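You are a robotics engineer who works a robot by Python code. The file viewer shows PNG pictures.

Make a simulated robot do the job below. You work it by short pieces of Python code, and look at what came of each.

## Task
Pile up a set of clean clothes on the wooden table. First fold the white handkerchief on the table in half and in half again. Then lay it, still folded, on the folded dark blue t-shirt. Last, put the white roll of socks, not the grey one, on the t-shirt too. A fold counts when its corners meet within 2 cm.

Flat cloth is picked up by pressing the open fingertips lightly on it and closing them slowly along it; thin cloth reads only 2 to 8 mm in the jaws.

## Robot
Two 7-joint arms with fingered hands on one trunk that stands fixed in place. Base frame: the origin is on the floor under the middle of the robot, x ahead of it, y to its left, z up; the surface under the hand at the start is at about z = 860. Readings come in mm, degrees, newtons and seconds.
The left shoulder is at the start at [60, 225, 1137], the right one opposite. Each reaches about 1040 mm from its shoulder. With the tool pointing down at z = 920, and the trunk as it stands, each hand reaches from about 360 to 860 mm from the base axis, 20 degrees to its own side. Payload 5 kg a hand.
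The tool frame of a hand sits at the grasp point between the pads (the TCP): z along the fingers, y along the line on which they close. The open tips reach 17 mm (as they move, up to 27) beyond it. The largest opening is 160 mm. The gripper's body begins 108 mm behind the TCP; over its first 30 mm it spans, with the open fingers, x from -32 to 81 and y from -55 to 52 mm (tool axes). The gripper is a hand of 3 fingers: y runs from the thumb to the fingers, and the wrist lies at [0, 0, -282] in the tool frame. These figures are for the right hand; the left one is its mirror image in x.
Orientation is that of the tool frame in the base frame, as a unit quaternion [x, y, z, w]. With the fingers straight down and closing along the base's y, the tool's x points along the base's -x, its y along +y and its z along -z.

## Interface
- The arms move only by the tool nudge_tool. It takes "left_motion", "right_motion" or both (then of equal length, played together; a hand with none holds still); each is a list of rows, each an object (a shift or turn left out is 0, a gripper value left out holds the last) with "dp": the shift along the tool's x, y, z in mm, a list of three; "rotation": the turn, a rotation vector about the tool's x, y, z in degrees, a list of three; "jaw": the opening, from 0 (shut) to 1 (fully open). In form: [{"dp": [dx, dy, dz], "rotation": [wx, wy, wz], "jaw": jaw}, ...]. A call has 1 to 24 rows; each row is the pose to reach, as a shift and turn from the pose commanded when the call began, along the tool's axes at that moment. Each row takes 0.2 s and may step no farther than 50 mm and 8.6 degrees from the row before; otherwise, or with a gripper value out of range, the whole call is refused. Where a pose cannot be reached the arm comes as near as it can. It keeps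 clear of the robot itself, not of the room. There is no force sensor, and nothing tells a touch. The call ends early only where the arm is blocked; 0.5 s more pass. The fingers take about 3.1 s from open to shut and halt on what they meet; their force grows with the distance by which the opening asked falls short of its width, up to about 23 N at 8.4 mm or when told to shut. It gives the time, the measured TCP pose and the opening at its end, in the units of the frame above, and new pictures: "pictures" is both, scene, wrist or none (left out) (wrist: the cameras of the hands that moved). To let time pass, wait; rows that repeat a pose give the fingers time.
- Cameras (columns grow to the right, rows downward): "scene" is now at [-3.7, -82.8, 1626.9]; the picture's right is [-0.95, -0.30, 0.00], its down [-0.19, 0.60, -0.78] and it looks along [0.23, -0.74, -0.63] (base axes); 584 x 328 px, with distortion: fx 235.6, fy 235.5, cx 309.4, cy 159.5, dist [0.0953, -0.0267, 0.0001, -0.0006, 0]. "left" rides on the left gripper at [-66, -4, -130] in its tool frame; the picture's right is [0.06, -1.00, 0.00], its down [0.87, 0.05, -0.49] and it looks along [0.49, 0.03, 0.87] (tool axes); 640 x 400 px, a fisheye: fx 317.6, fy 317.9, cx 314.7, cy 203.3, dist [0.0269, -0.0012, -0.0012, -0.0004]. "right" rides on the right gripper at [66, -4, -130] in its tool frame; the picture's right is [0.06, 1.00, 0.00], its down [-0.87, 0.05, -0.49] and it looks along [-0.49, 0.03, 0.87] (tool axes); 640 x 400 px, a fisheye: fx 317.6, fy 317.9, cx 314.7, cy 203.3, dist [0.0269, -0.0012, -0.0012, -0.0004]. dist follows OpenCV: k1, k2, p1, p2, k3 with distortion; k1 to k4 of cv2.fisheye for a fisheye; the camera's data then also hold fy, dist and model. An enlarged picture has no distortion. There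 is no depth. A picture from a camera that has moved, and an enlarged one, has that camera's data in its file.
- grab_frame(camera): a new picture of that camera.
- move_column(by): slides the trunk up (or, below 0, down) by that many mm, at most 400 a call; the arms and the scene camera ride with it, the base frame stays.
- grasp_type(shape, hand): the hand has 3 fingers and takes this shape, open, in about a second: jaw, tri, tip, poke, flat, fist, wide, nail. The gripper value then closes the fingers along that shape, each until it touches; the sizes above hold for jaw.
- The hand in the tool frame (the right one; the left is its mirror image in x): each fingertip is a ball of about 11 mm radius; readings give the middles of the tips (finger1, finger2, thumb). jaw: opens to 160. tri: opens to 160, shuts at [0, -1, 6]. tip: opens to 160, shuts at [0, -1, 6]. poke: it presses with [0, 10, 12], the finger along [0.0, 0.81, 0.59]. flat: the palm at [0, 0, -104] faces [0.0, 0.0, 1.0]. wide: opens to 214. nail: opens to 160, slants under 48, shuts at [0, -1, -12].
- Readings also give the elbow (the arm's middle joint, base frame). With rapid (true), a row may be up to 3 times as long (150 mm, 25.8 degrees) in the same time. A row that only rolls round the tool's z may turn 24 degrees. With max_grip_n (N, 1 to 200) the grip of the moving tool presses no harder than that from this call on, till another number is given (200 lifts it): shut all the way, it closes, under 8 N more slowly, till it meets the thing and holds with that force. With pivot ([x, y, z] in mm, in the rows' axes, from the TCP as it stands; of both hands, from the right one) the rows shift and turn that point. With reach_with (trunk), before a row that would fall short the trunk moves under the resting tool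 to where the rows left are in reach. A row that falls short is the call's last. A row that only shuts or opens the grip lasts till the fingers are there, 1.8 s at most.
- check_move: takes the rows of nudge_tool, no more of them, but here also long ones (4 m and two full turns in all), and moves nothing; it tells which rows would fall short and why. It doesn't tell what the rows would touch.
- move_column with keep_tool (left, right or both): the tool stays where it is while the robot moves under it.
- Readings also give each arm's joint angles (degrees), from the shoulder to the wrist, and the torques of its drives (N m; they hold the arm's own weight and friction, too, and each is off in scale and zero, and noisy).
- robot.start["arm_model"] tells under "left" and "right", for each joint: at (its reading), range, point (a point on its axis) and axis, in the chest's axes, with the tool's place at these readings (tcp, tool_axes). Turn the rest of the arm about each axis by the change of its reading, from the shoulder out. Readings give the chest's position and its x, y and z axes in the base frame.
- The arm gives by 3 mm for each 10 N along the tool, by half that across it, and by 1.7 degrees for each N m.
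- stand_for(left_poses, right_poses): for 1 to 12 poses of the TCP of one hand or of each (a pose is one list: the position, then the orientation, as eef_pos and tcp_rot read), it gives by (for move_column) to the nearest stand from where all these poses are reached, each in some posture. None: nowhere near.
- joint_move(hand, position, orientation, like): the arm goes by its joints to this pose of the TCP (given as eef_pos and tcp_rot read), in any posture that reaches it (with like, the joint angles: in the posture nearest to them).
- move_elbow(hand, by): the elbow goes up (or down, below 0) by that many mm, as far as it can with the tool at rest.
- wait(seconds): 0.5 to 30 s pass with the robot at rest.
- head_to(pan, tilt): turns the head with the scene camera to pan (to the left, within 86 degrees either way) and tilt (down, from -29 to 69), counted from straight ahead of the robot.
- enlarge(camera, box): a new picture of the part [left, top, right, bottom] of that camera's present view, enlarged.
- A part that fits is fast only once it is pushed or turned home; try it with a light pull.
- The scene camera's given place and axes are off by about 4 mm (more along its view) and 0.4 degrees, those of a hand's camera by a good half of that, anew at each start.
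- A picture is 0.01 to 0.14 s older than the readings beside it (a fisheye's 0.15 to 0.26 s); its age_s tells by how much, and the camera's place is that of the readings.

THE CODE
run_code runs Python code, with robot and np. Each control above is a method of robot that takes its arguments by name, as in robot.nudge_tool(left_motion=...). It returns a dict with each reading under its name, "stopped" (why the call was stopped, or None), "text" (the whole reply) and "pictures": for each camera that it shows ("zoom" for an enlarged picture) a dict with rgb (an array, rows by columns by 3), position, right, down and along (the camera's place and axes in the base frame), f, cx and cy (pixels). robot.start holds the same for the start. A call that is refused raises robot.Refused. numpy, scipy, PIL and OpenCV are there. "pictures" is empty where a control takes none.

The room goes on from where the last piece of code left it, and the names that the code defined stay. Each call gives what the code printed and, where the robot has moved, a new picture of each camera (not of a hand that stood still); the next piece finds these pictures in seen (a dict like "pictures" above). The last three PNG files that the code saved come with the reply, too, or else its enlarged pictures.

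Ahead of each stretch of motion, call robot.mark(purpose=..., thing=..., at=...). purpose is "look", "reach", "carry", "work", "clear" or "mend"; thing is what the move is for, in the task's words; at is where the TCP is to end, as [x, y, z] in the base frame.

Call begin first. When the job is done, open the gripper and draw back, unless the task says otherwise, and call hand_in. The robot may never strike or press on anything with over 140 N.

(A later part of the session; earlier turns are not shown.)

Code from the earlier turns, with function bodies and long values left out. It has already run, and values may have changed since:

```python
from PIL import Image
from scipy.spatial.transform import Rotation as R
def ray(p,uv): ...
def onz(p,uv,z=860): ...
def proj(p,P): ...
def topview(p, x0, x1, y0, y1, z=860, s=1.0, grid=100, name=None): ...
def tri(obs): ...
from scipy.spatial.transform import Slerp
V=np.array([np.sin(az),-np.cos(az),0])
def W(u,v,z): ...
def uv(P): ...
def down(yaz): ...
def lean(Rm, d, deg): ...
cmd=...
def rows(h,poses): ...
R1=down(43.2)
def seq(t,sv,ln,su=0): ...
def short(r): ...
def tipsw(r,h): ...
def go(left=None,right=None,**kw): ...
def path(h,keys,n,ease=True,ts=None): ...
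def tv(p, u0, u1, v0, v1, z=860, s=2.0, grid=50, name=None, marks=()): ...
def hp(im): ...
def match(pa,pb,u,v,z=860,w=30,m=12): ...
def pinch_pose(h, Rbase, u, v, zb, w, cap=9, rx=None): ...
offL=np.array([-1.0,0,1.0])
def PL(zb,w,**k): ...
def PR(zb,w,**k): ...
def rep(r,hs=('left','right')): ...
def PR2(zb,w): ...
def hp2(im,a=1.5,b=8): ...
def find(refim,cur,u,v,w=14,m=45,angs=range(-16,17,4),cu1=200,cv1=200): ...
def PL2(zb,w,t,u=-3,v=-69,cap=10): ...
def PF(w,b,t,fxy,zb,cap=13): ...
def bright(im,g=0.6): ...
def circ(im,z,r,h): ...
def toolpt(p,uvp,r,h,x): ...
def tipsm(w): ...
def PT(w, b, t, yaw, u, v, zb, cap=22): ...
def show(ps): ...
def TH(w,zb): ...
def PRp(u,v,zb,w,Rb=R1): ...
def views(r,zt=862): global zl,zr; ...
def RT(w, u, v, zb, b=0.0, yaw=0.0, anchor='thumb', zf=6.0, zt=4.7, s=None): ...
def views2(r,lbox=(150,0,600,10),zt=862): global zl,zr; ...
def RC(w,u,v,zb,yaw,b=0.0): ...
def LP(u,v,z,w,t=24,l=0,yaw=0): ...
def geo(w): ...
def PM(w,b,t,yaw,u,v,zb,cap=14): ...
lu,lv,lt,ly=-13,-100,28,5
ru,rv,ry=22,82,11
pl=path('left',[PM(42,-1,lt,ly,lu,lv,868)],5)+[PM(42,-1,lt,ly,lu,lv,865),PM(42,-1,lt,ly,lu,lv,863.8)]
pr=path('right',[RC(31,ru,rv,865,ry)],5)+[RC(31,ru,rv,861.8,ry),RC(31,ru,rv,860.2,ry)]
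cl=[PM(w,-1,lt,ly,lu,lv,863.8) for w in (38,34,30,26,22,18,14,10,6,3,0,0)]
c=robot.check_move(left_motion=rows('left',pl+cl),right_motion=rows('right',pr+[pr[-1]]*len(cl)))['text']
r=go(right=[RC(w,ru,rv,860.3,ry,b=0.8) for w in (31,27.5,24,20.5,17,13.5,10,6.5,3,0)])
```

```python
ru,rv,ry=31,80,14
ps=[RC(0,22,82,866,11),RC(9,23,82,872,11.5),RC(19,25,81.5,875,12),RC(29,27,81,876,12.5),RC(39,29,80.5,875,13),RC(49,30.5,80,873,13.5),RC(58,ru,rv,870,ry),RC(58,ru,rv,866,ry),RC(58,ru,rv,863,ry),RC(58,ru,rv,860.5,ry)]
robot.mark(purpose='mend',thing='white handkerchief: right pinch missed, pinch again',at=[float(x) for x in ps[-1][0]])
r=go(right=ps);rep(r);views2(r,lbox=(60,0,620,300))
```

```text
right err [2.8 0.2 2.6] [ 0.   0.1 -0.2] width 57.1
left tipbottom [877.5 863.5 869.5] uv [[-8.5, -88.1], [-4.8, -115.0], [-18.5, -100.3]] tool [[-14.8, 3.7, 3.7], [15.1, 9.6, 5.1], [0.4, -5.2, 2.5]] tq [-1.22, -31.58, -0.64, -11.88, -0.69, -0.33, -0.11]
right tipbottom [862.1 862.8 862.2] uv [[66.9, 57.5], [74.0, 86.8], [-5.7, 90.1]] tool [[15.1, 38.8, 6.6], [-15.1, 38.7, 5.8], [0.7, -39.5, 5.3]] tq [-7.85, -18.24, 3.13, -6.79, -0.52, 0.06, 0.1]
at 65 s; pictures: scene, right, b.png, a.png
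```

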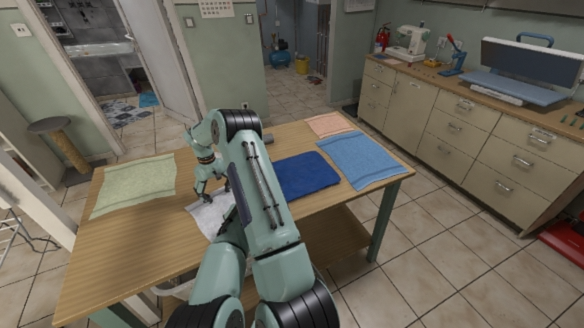

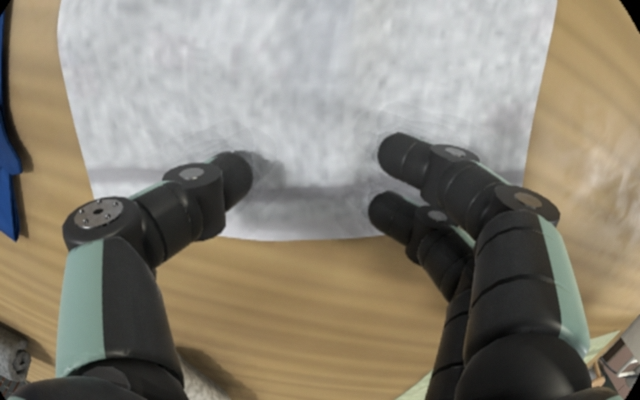

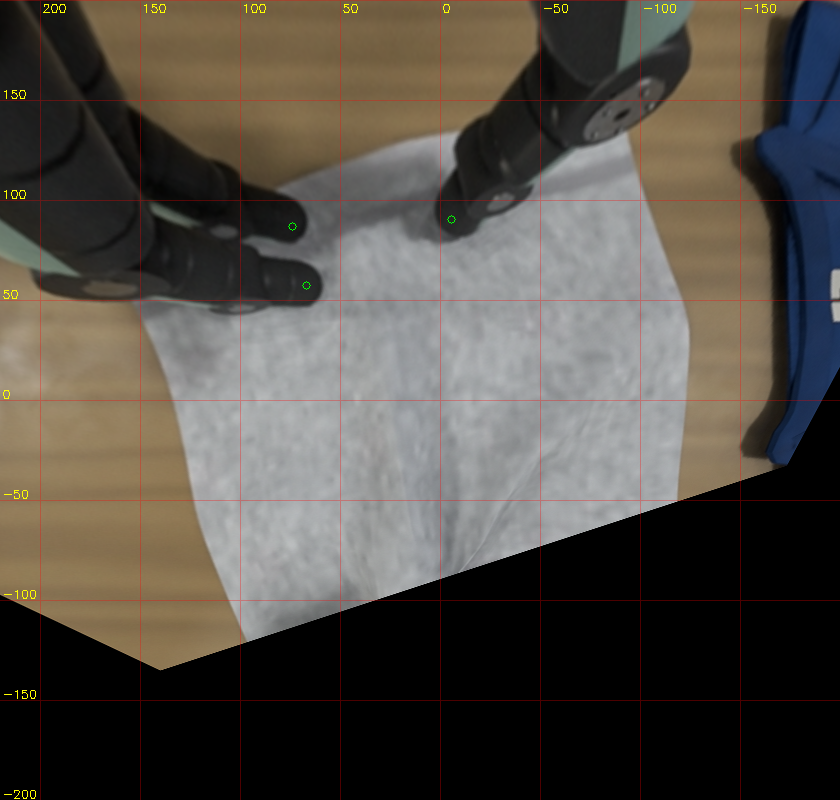

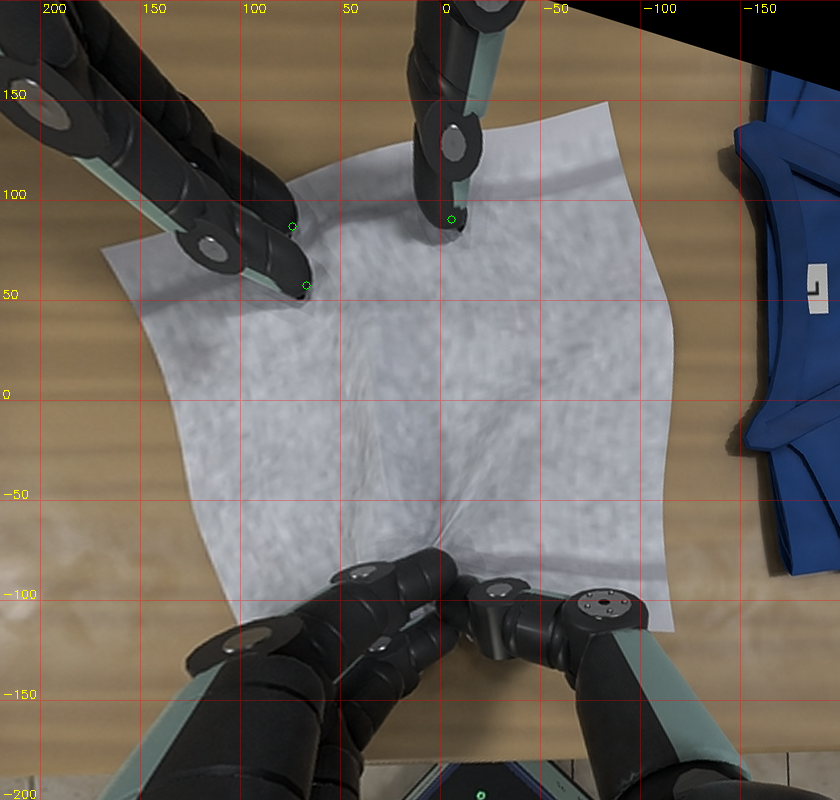

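```python
r=go(right=[RC(w,ru,rv,860.3,ry,b=-0.3) for w in (54,50,46,42,38,34,30)]);rep(r);views2(r,lbox=(60,0,620,300))
```

```text
right err [ 2.5 -0.3  4.1] [ 0.1 -0.2  0. ] width 28.1
left tipbottom [877.5 863.5 869.5] uv [[-8.5, -88.1], [-4.8, -115.0], [-18.5, -100.3]] tool [[-14.8, 3.7, 3.7], [15.1, 9.6, 5.1], [0.4, -5.2, 2.5]] tq [-0.89, -31.56, -0.42, -12.34, -0.61, -0.48, -0.14]
right tipbottom [863.3 862.2 863.2] uv [[52.8, 60.9], [61.3, 90.5], [7.0, 88.2]] tool [[15.1, 24.9, 5.8], [-15.7, 25.9, 7.0], [-0.3, -26.1, 4.6]] tq [-7.48, -16.83, 4.74, -5.72, -0.22, 0.26, 0.03]
at 68 s; pictures: scene, right, b.png, a.png
```

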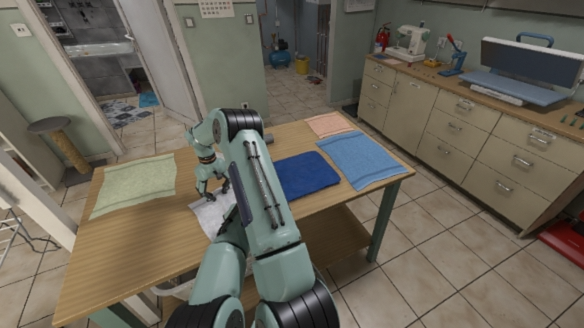

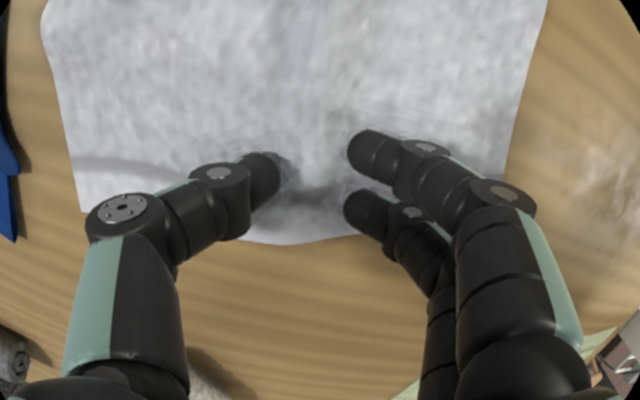

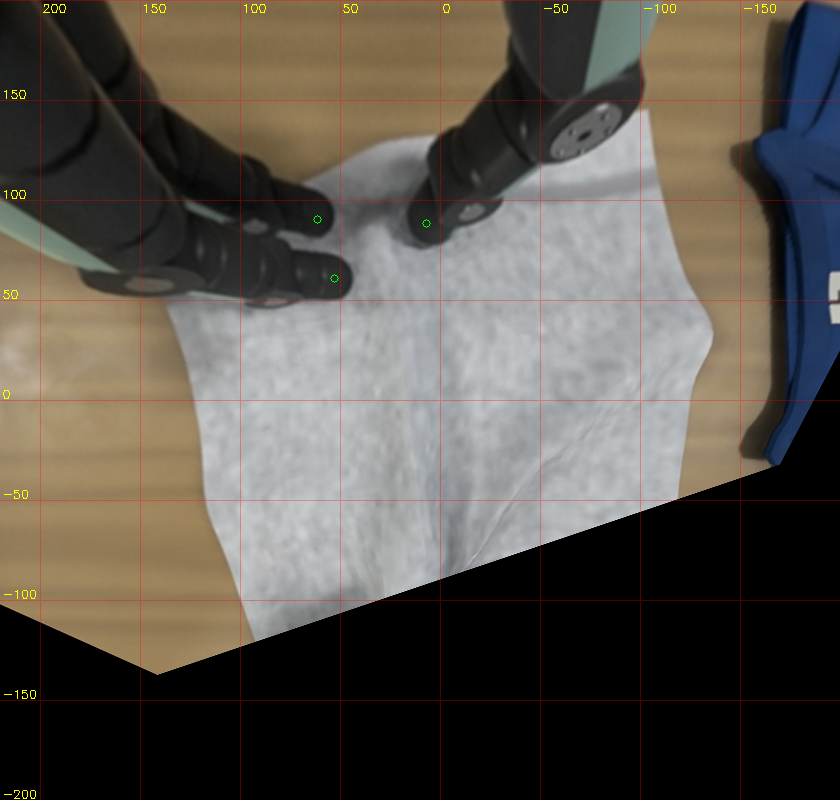

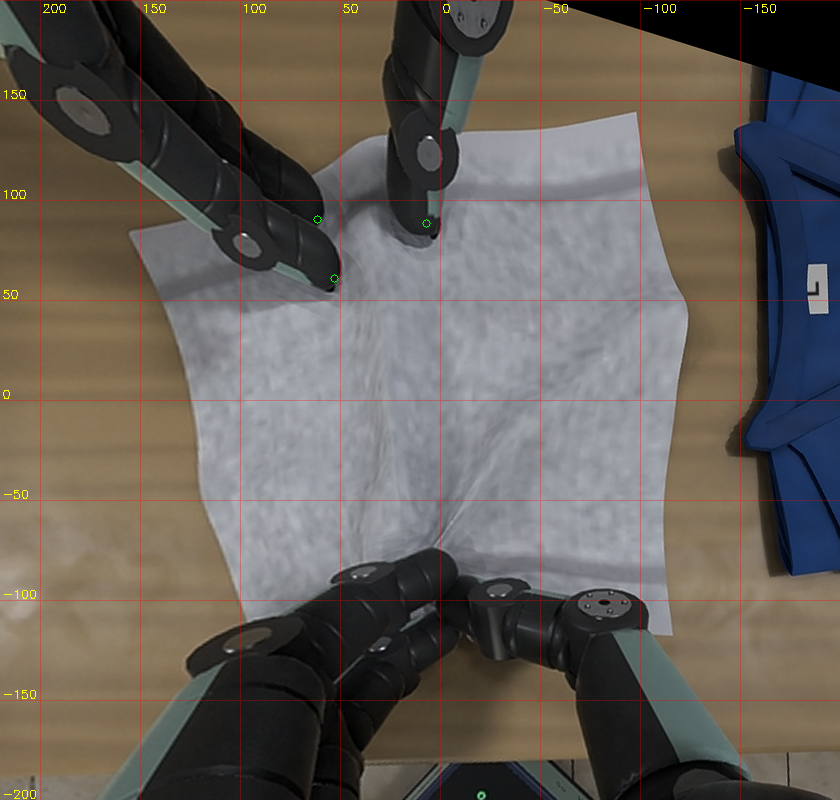

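```python
eu=np.array([np.cos(np.radians(ry)),-np.sin(np.radians(ry))])
c0=np.array([ru,rv],float);fpos=c0+eu*geo(30)[0]/2
op=[]
for w in (37,44,51,58):
    cc=fpos-eu*geo(w)[0]/2;op.append(RC(w,cc[0],cc[1],862.3,ry,b=-2))
ru2,rv2=cc;print(cc)
op+=[RC(58,ru2,rv2,860,ry,b=0),RC(58,ru2,rv2,858.3,ry,b=0.35)]
wsx=[54.5,51,47.5,44,40.5,37,33.5,30]
bs=[0.65,0.65,0.05,0.05,0.65,0.65,0.05,0.05]
r=go(right=op+[RC(w,ru2,rv2,858.3,ry,b=b) for w,b in zip(wsx,bs)]);rep(r);views2(r,lbox=(60,0,620,300))
```

```text
[14.90926254 84.01187144]
right err [-1.  -3.8  6.7] [-1.1  0.5 -0.3] width 37.8
left tipbottom [877.5 863.5 869.5] uv [[-8.6, -88.3], [-4.8, -115.2], [-18.6, -100.5]] tool [[-14.8, 3.7, 3.7], [15.1, 9.6, 5.1], [0.4, -5.2, 2.5]] tq [-0.84, -32.01, -0.75, -12.25, -0.69, -0.38, -0.1]
right tipbottom [863.5 863.5 863.9] uv [[33.1, 64.8], [40.7, 94.9], [-23.1, 94.4]] tool [[15.2, 26.3, 5.8], [-15.9, 26.6, 5.9], [-0.3, -35.3, 4.9]] tq [-9.58, -15.01, 7.32, -4.52, 1.58, 0.35, 0.05]
at 71 s; pictures: scene, right, b.png, a.png
```

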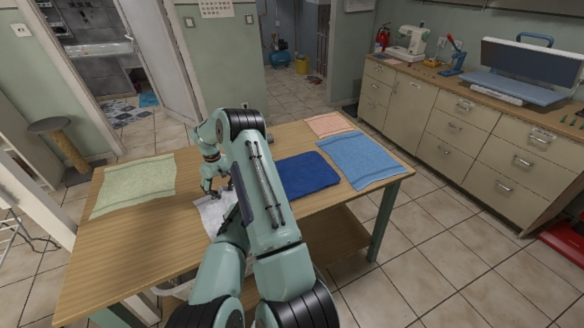

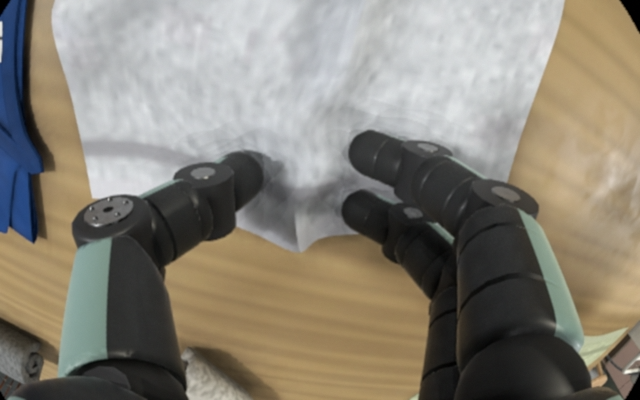

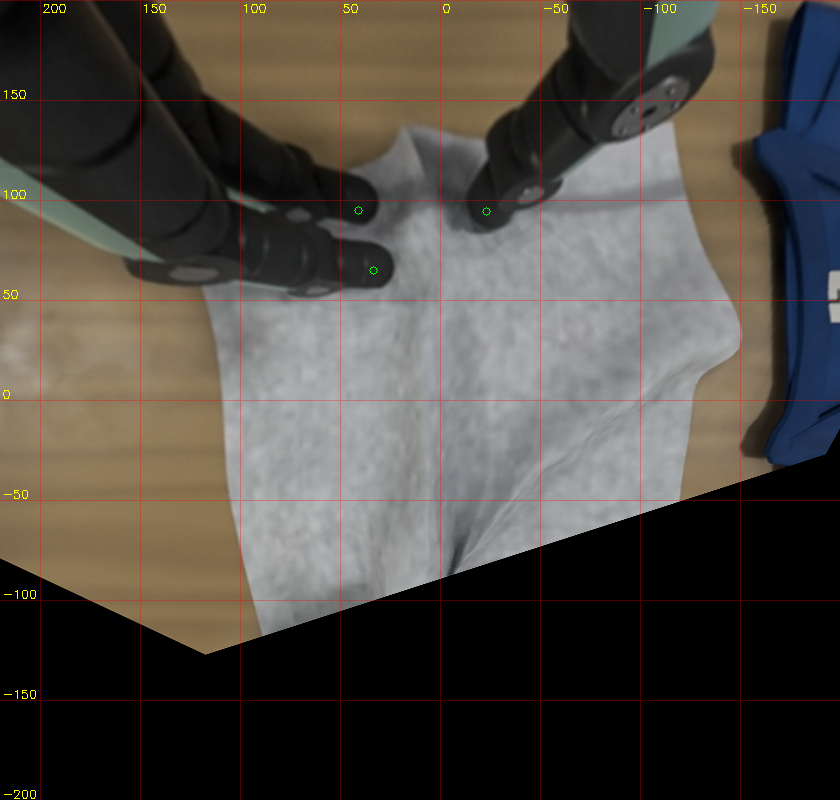

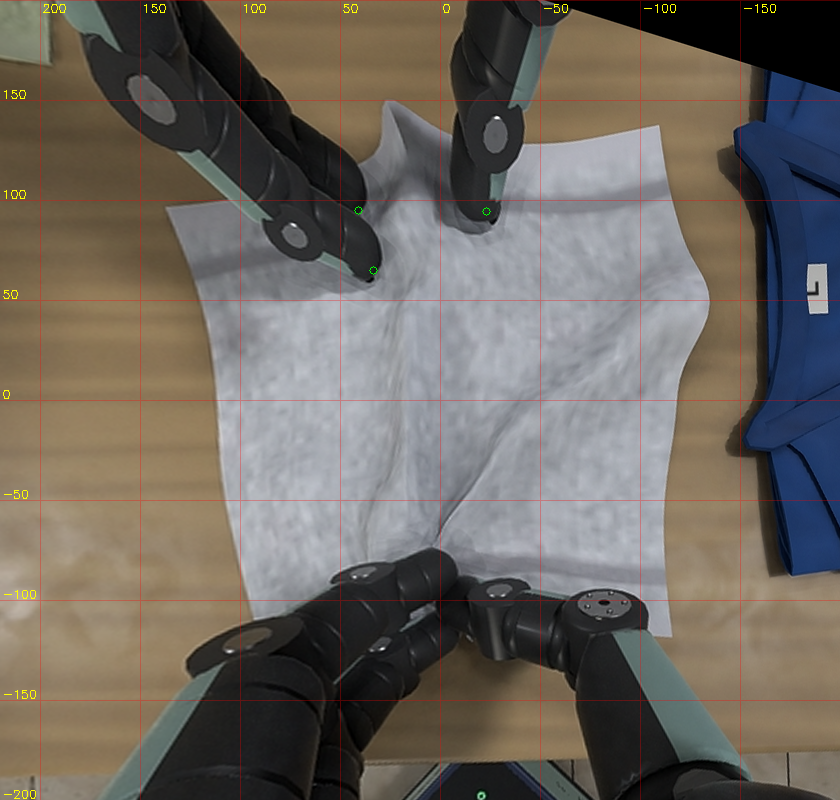

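```python
ru3,rv3=8,86
wsx=[30,26.5,23,19.5,16,12.5,9,5.5,2,0]
cs_=[(12,85),(10,85.5)]+[(ru3,rv3)]*8
r=go(right=[RC(w,c[0],c[1],859.8,12,b=0.35) for w,c in zip(wsx,cs_)]);rep(r);views2(r,lbox=(60,0,620,300))
```

```text
right err [-0.3 -2.1  8. ] [-0.7  0.  -0. ] width 0.0
left tipbottom [877.5 863.5 869.5] uv [[-8.1, -87.8], [-4.4, -114.7], [-18.2, -99.9]] tool [[-14.8, 3.7, 3.7], [15.1, 9.6, 5.1], [0.4, -5.2, 2.5]] tq [-1.57, -32.52, -0.79, -12.27, -0.7, -0.43, -0.05]
right tipbottom [863.6 862.4 863.2] uv [[10.4, 71.2], [17.1, 100.1], [-8.7, 90.8]] tool [[14.6, 7.4, 7.0], [-15.1, 7.8, 8.5], [-0.6, -15.4, 6.2]] tq [-8.88, -14.05, 6.21, -3.49, 0.91, 0.17, 0.11]
at 74 s; pictures: scene, right, b.png, a.png
```

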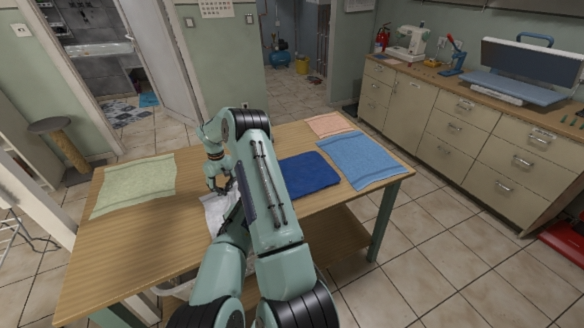

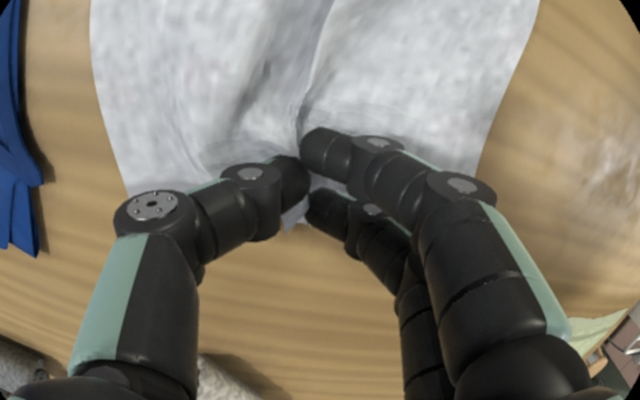

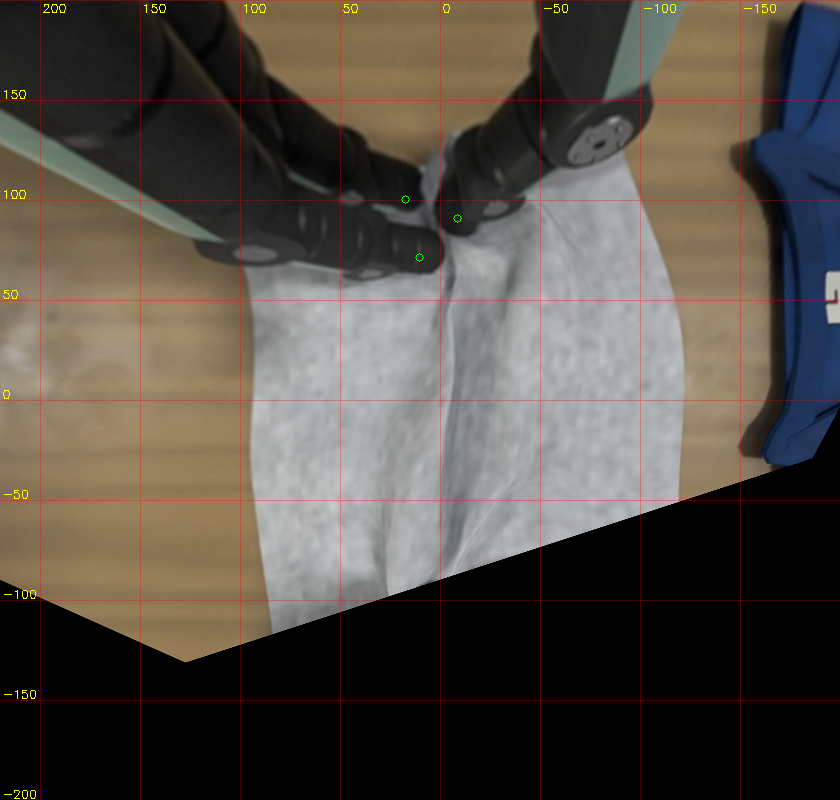

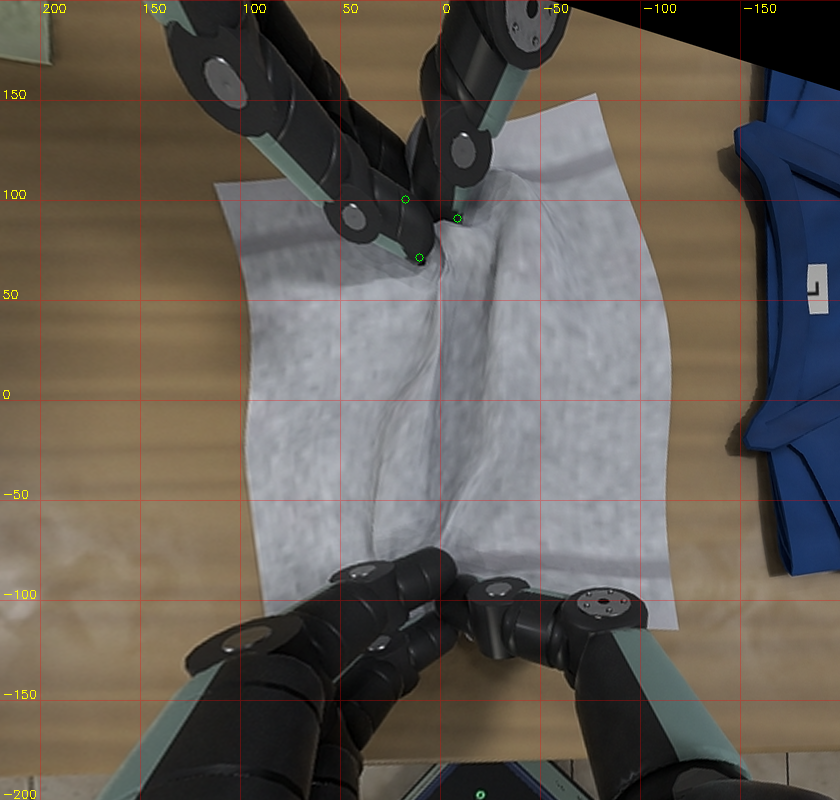

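```python
pR,RRr,_=cmd['right'];pL,RLl,_=cmd['left']
dzr=[3,6,7,7,9,14,21,29,35];dzl=[0,0,0,0,2,7,14,22,28]
pr=[(pR+[0,0,d],RRr,0.) for d in dzr]
# left rolls back toward upright about the ridge as it rises
RLn=LP(0,0,0,0,t=28,l=-4,yaw=5)[1]
sl=Slerp([0,28],R.concatenate([RLl,RLn]))
pl=[(pL+[0,0,d],sl(d),0.) for d in dzl]
robot.mark(purpose='work',thing='white handkerchief: first fold',at=[float(x) for x in pr[-1][0]])
r=go(pl,pr);rep(r)
zl=robot.enlarge(camera='left',box=[60,0,620,300])['pictures']['zoom']
zr=robot.enlarge(camera='right',box=[100,0,540,300])['pictures']['zoom']
```

```text
left err [-1.6  0.   0.2] [ 0.  -0.1  0. ] width 0.0
right err [-0.7 -0.5  0.9] [-0.   0.1  0.1] width 0.0
left tipbottom [904.5 888.6 896.5] uv [[-7.2, -87.5], [-6.6, -112.3], [-20.3, -99.5]] tool [[-15.1, 6.1, 3.0], [14.2, 7.8, 5.6], [-0.2, -6.4, 3.1]] tq [-2.36, -33.96, 0.62, -12.14, -0.75, -0.57, -0.17]
right tipbottom [896.2 891.7 894.8] uv [[0.9, 71.8], [16.3, 99.0], [-0.1, 86.9]] tool [[14.7, -2.8, 1.8], [-15.2, 6.2, 6.9], [0.1, -7.1, 2.9]] tq [-8.67, -19.59, 6.19, -8.3, 0.05, 0.34, 0.1]
at 78 s; pictures: scene, right, left, 136_zoom.png, 137_zoom.png
```

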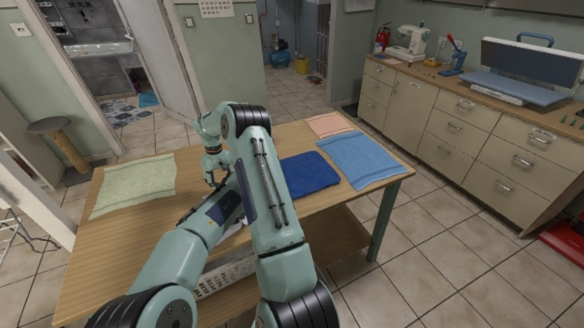

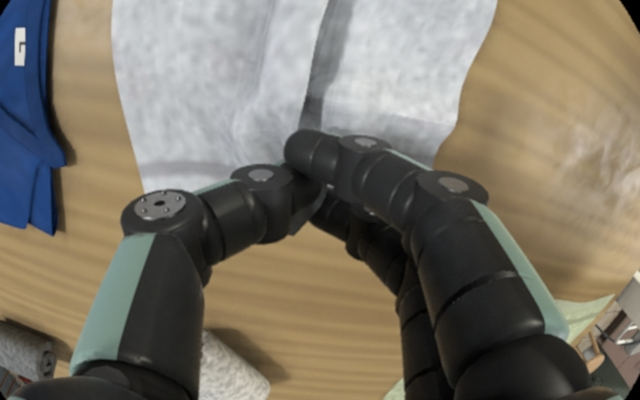

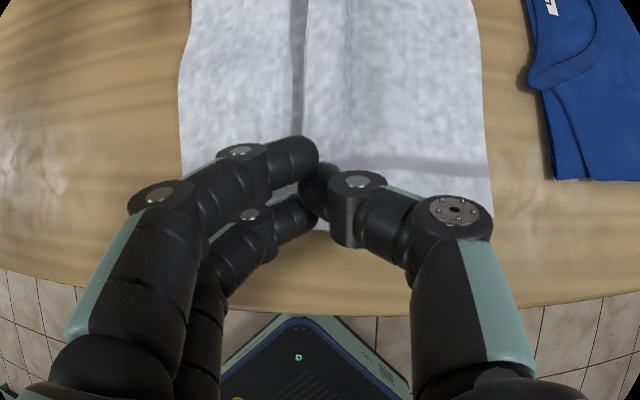

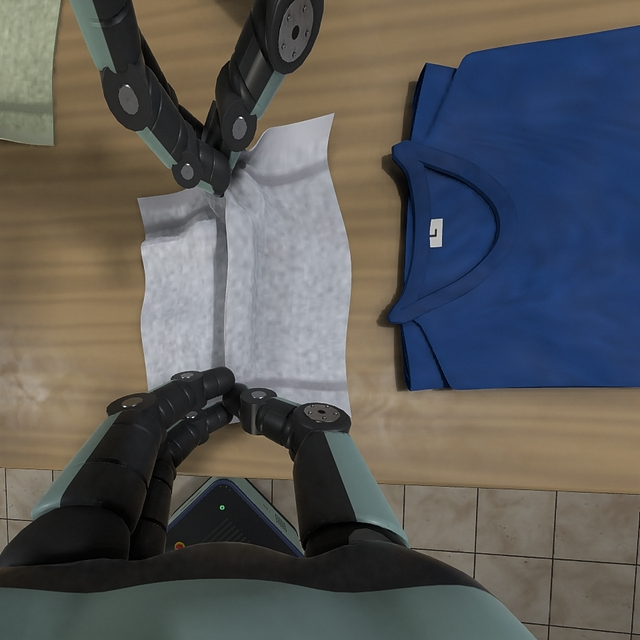

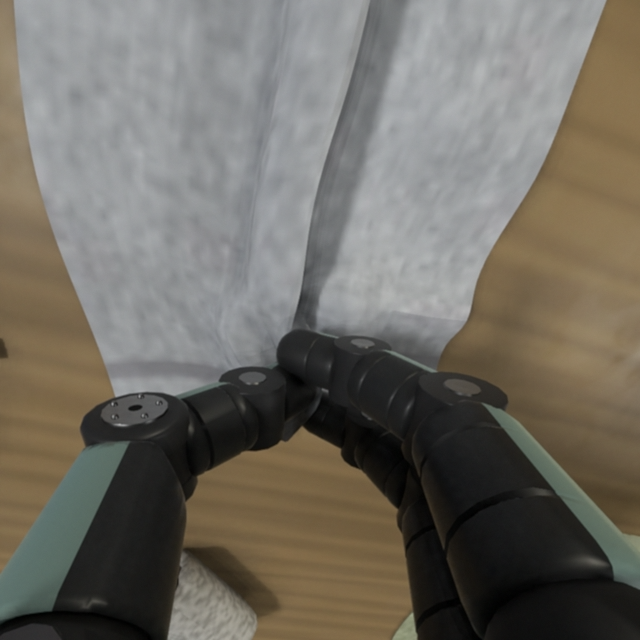

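```python
za=robot.enlarge(camera='left',box=[240,130,390,280])['pictures']['zoom']
zb=robot.enlarge(camera='right',box=[230,100,400,270])['pictures']['zoom']
Image.fromarray(np.hstack([bright(za['rgb']),bright(zb['rgb'])])).save('c.png')
tv(zl,-200,220,-200,200,z=862,marks=uv(tipsw(r,'right')),name='a.png')
zr=robot.enlarge(camera='right',box=[0,0,640,400])['pictures']['zoom']
tv(zr,-200,220,-200,200,z=862,marks=uv(tipsw(r,'right')),name='b.png')
print(uv(zl['position']),zl['position'][2],uv(zr['position']),zr['position'][2])
```

```text
[ -28.1 -103.1] 1055.4 [-18.9  24.7] 1037.7
at 78 s; pictures: c.png, a.png, b.png
```

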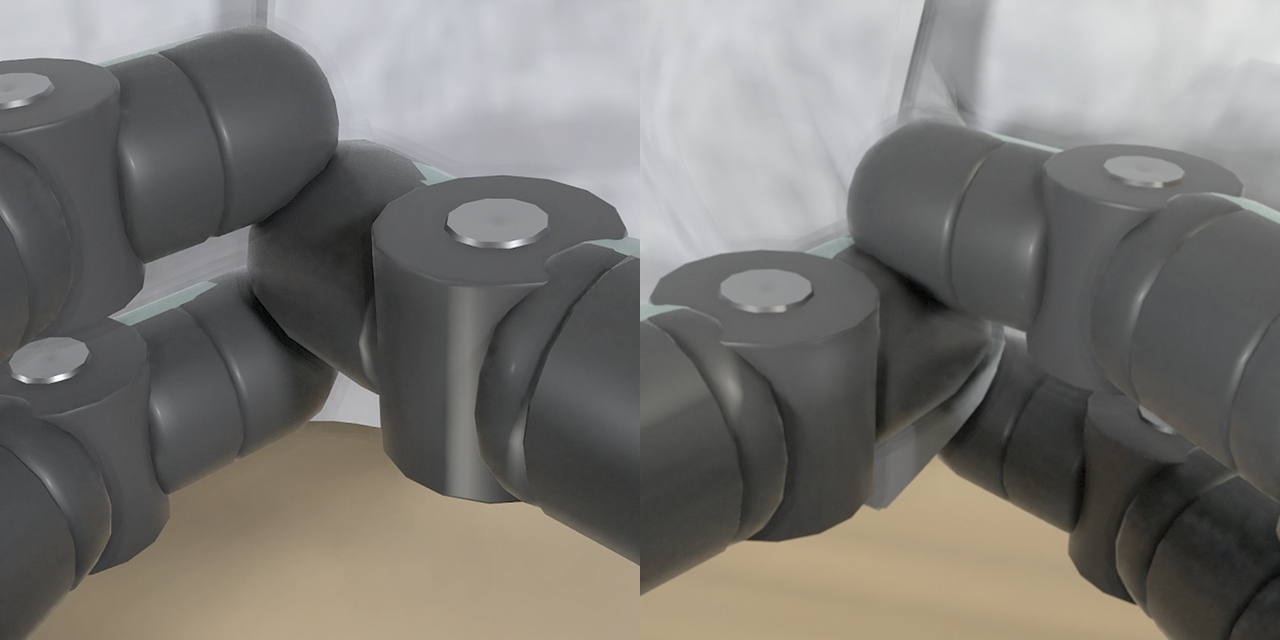

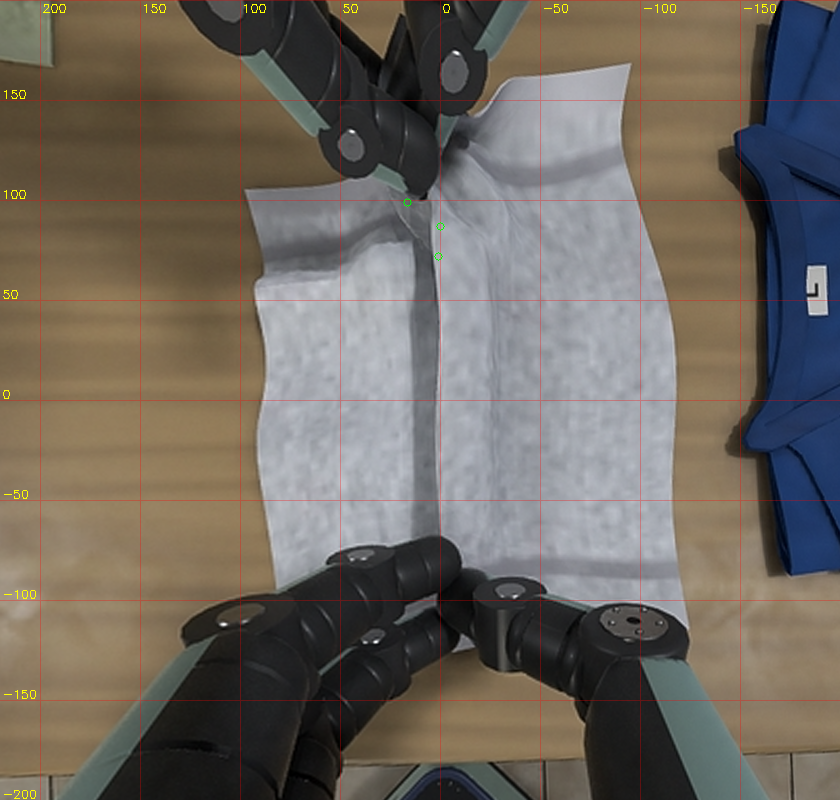

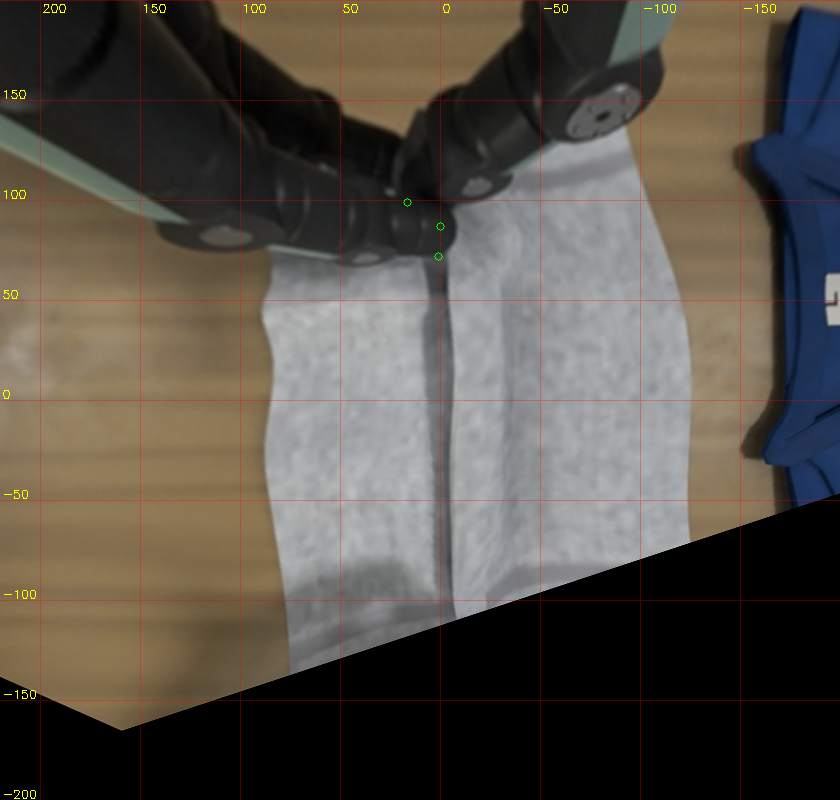

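```python
lu,lv,lt,ly=-19,-92,29,1
pl=[LP(-15,-99,909,9,t=28,l=-4,yaw=5),LP(-16,-98,909,18,t=28,l=-4,yaw=4),LP(-17,-96,908,27,t=28,l=-4.5,yaw=3),LP(-18,-95,907,36,t=28.5,l=-5,yaw=2),LP(-19,-93,905,45,t=29,l=-5,yaw=1),LP(-19,-92,903,54,t=29,l=-5,yaw=1),LP(-19,-92,900,58,t=29,l=-5,yaw=1)]
c=robot.check_move(left_motion=rows('left',pl+[PM(58,-1,lt,ly,lu,lv,864),PM(10,-3,lt,ly,lu,lv,864,cap=10)]))['text'];print(c)
if c.startswith('every'):
    robot.mark(purpose='mend',thing='white handkerchief: slipped from the left, grip the ridge again',at=[float(x) for x in PM(58,-1,lt,ly,lu,lv,864)[0]])
    r=go(pl);rep(r);views2(r,lbox=(60,0,620,300))
    za=robot.enlarge(camera='left',box=[220,100,430,280])['pictures']['zoom'];Image.fromarray(za['rgb']).save('c.png')
```

```text
every row is in reach
left fingertips at the last pose, as now bent (base frame): [[436.0, -548.0, 888.0], [416.0, -531.0, 873.0], [418.0, -546.0, 881.0]]
left err [-1.  -0.4  1.4] [ 0.1  0.  -0.2] width 41.6
left tipbottom [897.8 883.  886.3] uv [[11.1, -79.0], [12.0, -105.4], [-52.7, -91.2]] tool [[-14.3, 30.8, 6.4], [16.0, 30.8, 6.7], [0.0, -33.6, 5.2]] tq [-2.27, -32.95, 1.12, -12.49, -0.69, -0.7, -0.06]
right tipbottom [895.9 891.4 894.7] uv [[1.0, 72.0], [16.4, 99.2], [1.6, 86.6]] tool [[14.7, -2.8, 1.8], [-15.2, 6.2, 6.9], [0.3, -5.4, 2.8]] tq [-8.92, -19.42, 5.34, -8.6, -0.12, 0.33, 0.06]
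at 80 s; pictures: scene, left, b.png, a.png, c.png
```

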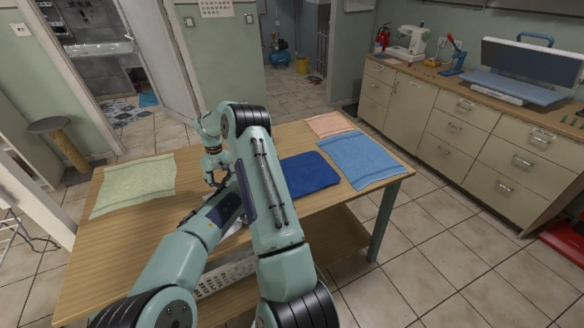

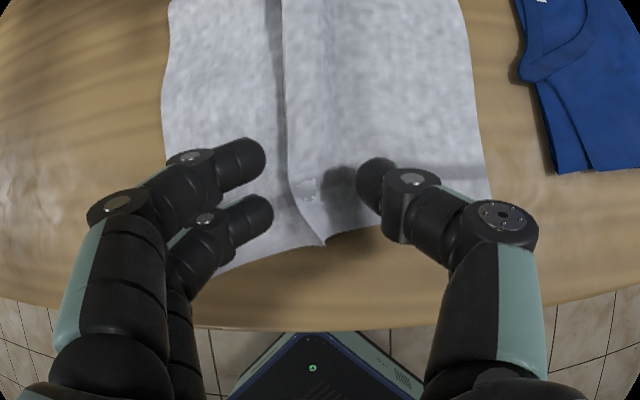

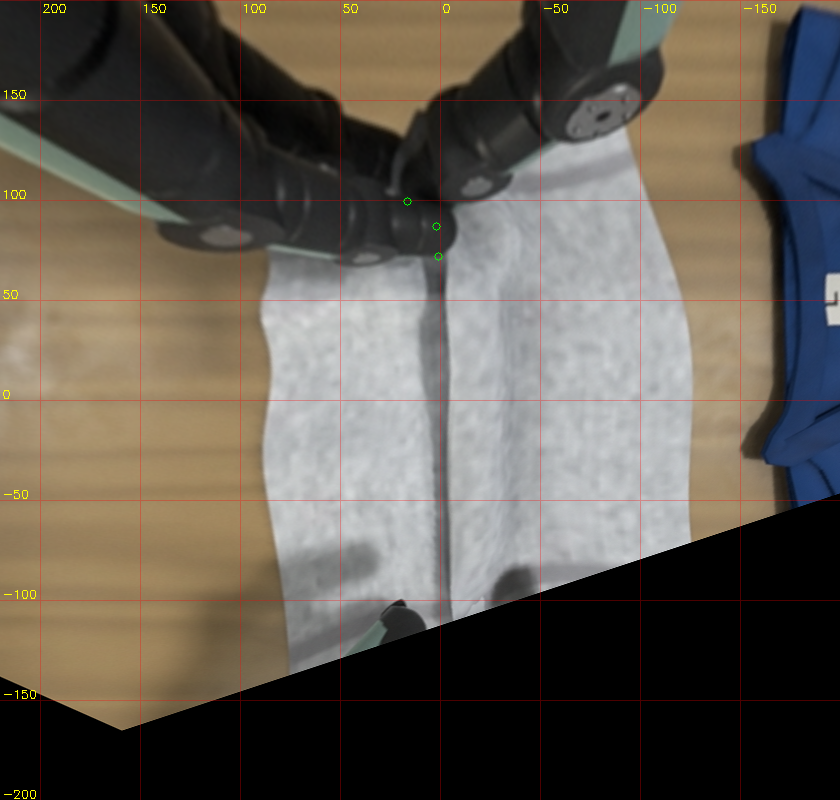

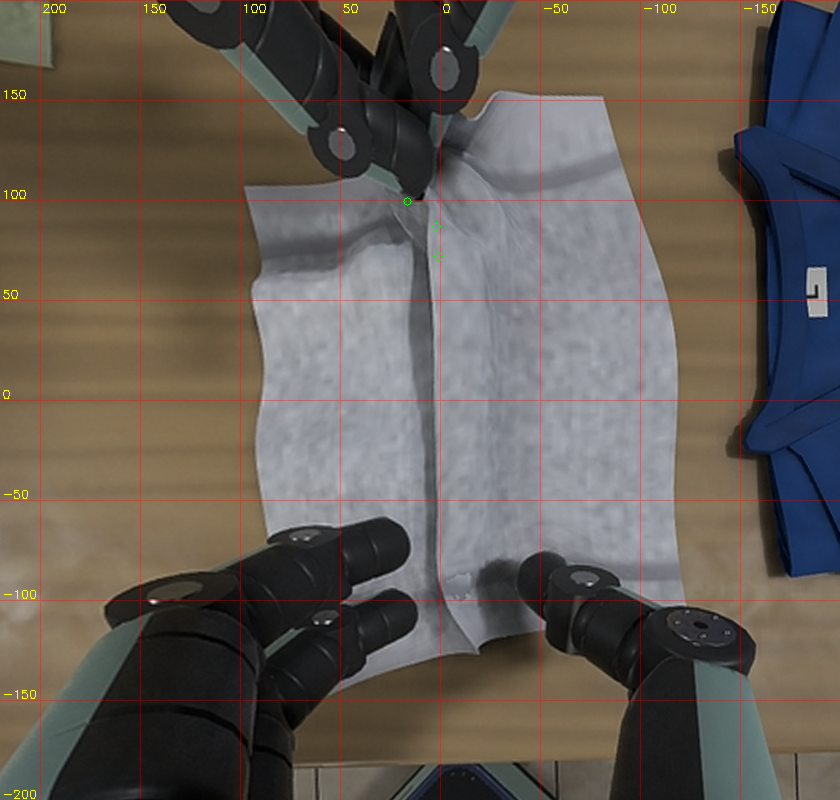

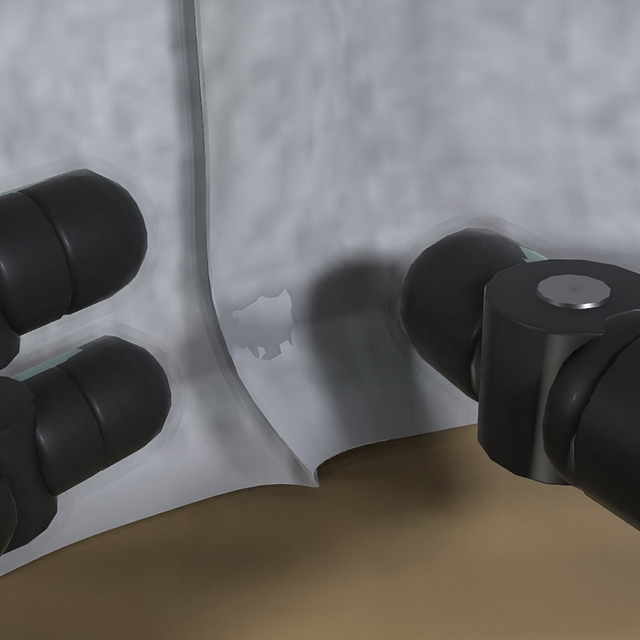

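```python
lv,lt,ly=-100,28,-3
dn=[PM(48,-1,lt,ly,-15,-95,876),PM(46,-1,lt,ly,-13,-99,869),PM(44,-1,lt,ly,-12,lv,865.5),PM(44,-1,lt,ly,-12,lv,863.3)]
cl=[PM(w,-1,lt,ly,-25+13*w/44,lv,863.3,cap=15) for w in (40,36,32,28,24,20,16,12,8,4,0,0)]
c=robot.check_move(left_motion=rows('left',dn+cl))['text'];print(c)
if c.startswith('every'):
    r=go(dn+cl,max_grip_n=8);rep(r);views2(r,lbox=(60,0,620,300))
    za=robot.enlarge(camera='left',box=[240,120,400,280])['pictures']['zoom'];Image.fromarray(bright(za['rgb'])).save('c.png')
```

```text
every row is in reach
left fingertips at the last pose, as now bent (base frame): [[446.0, -525.0, 893.0], [430.0, -505.0, 879.0], [387.0, -570.0, 869.0]]
left err [-0.6  0.2  0.6] [ 0.1 -0.1  0.1] width 14.3
left tipbottom [877.4 863.3 865.6] uv [[-10.7, -85.9], [-9.0, -113.1], [-36.8, -99.0]] tool [[-15.6, 14.4, 5.4], [15.0, 14.8, 5.2], [0.3, -12.7, 3.2]] tq [-1.92, -33.47, -0.08, -13.1, -0.88, -0.46, -0.09]
right tipbottom [895.9 891.4 894.7] uv [[1.0, 72.0], [16.4, 99.2], [1.6, 86.6]] tool [[14.7, -2.8, 1.8], [-15.2, 6.2, 6.9], [0.3, -5.4, 2.8]] tq [-8.77, -19.32, 5.56, -8.35, -0.18, 0.49, 0.18]
at 84 s; pictures: scene, left, b.png, a.png, c.png
```

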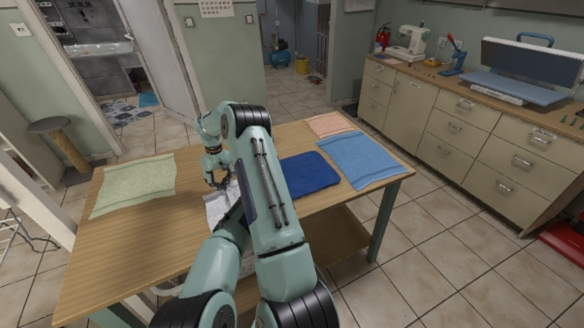

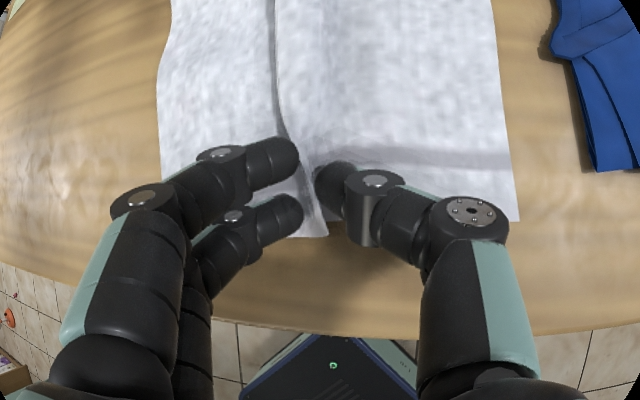

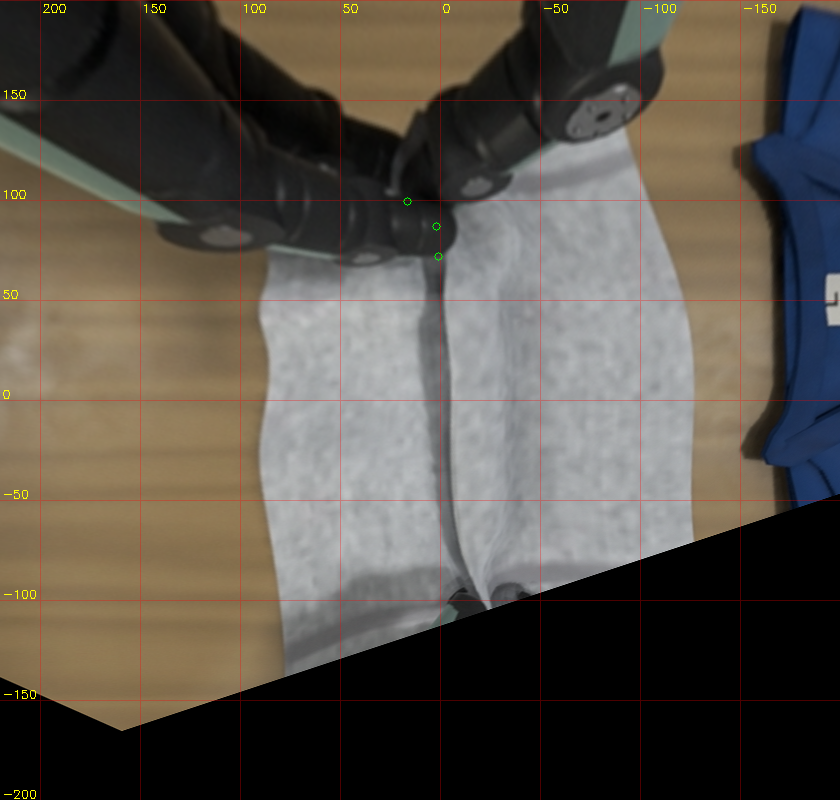

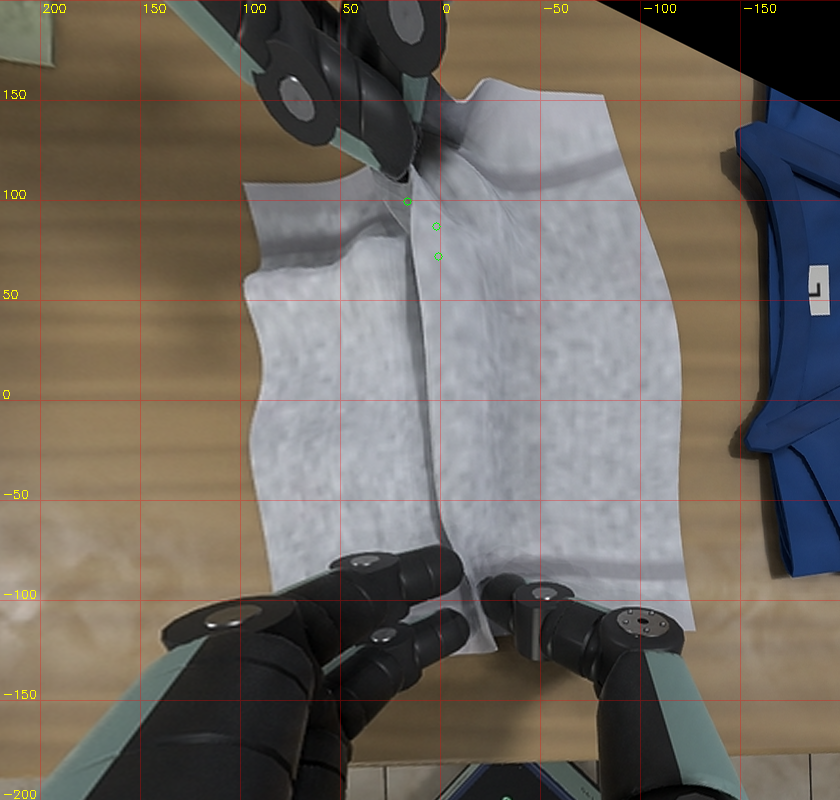

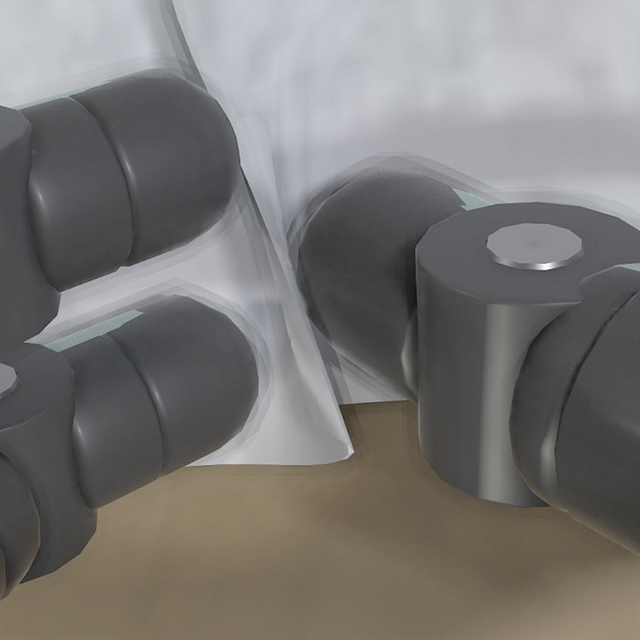

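```python
r=go([tuple(cmd['left'])]*3,max_grip_n=10);rep(r)
za=robot.enlarge(camera='left',box=[240,120,400,280])['pictures']['zoom'];Image.fromarray(bright(za['rgb'])).save('c.png')
```

```text
left err [-0.8 -1.6  0.8] [-0.  -0.3  0.2] width 4.5
left tipbottom [876.2 862.1 865.2] uv [[-14.6, -85.0], [-12.7, -111.2], [-36.6, -97.3]] tool [[-14.8, 11.6, 6.0], [15.0, 12.2, 6.2], [0.2, -11.3, 4.4]] tq [-2.31, -32.26, -0.52, -11.82, -0.59, -0.52, -0.19]
right tipbottom [896.  891.5 894.8] uv [[1.1, 71.8], [16.5, 99.1], [1.7, 86.4]] tool [[14.7, -2.8, 1.8], [-15.2, 6.2, 6.9], [0.3, -5.4, 2.8]] tq [-9.15, -19.3, 5.8, -8.54, -0.14, 0.28, 0.18]
at 85 s; pictures: scene, left, c.png
```

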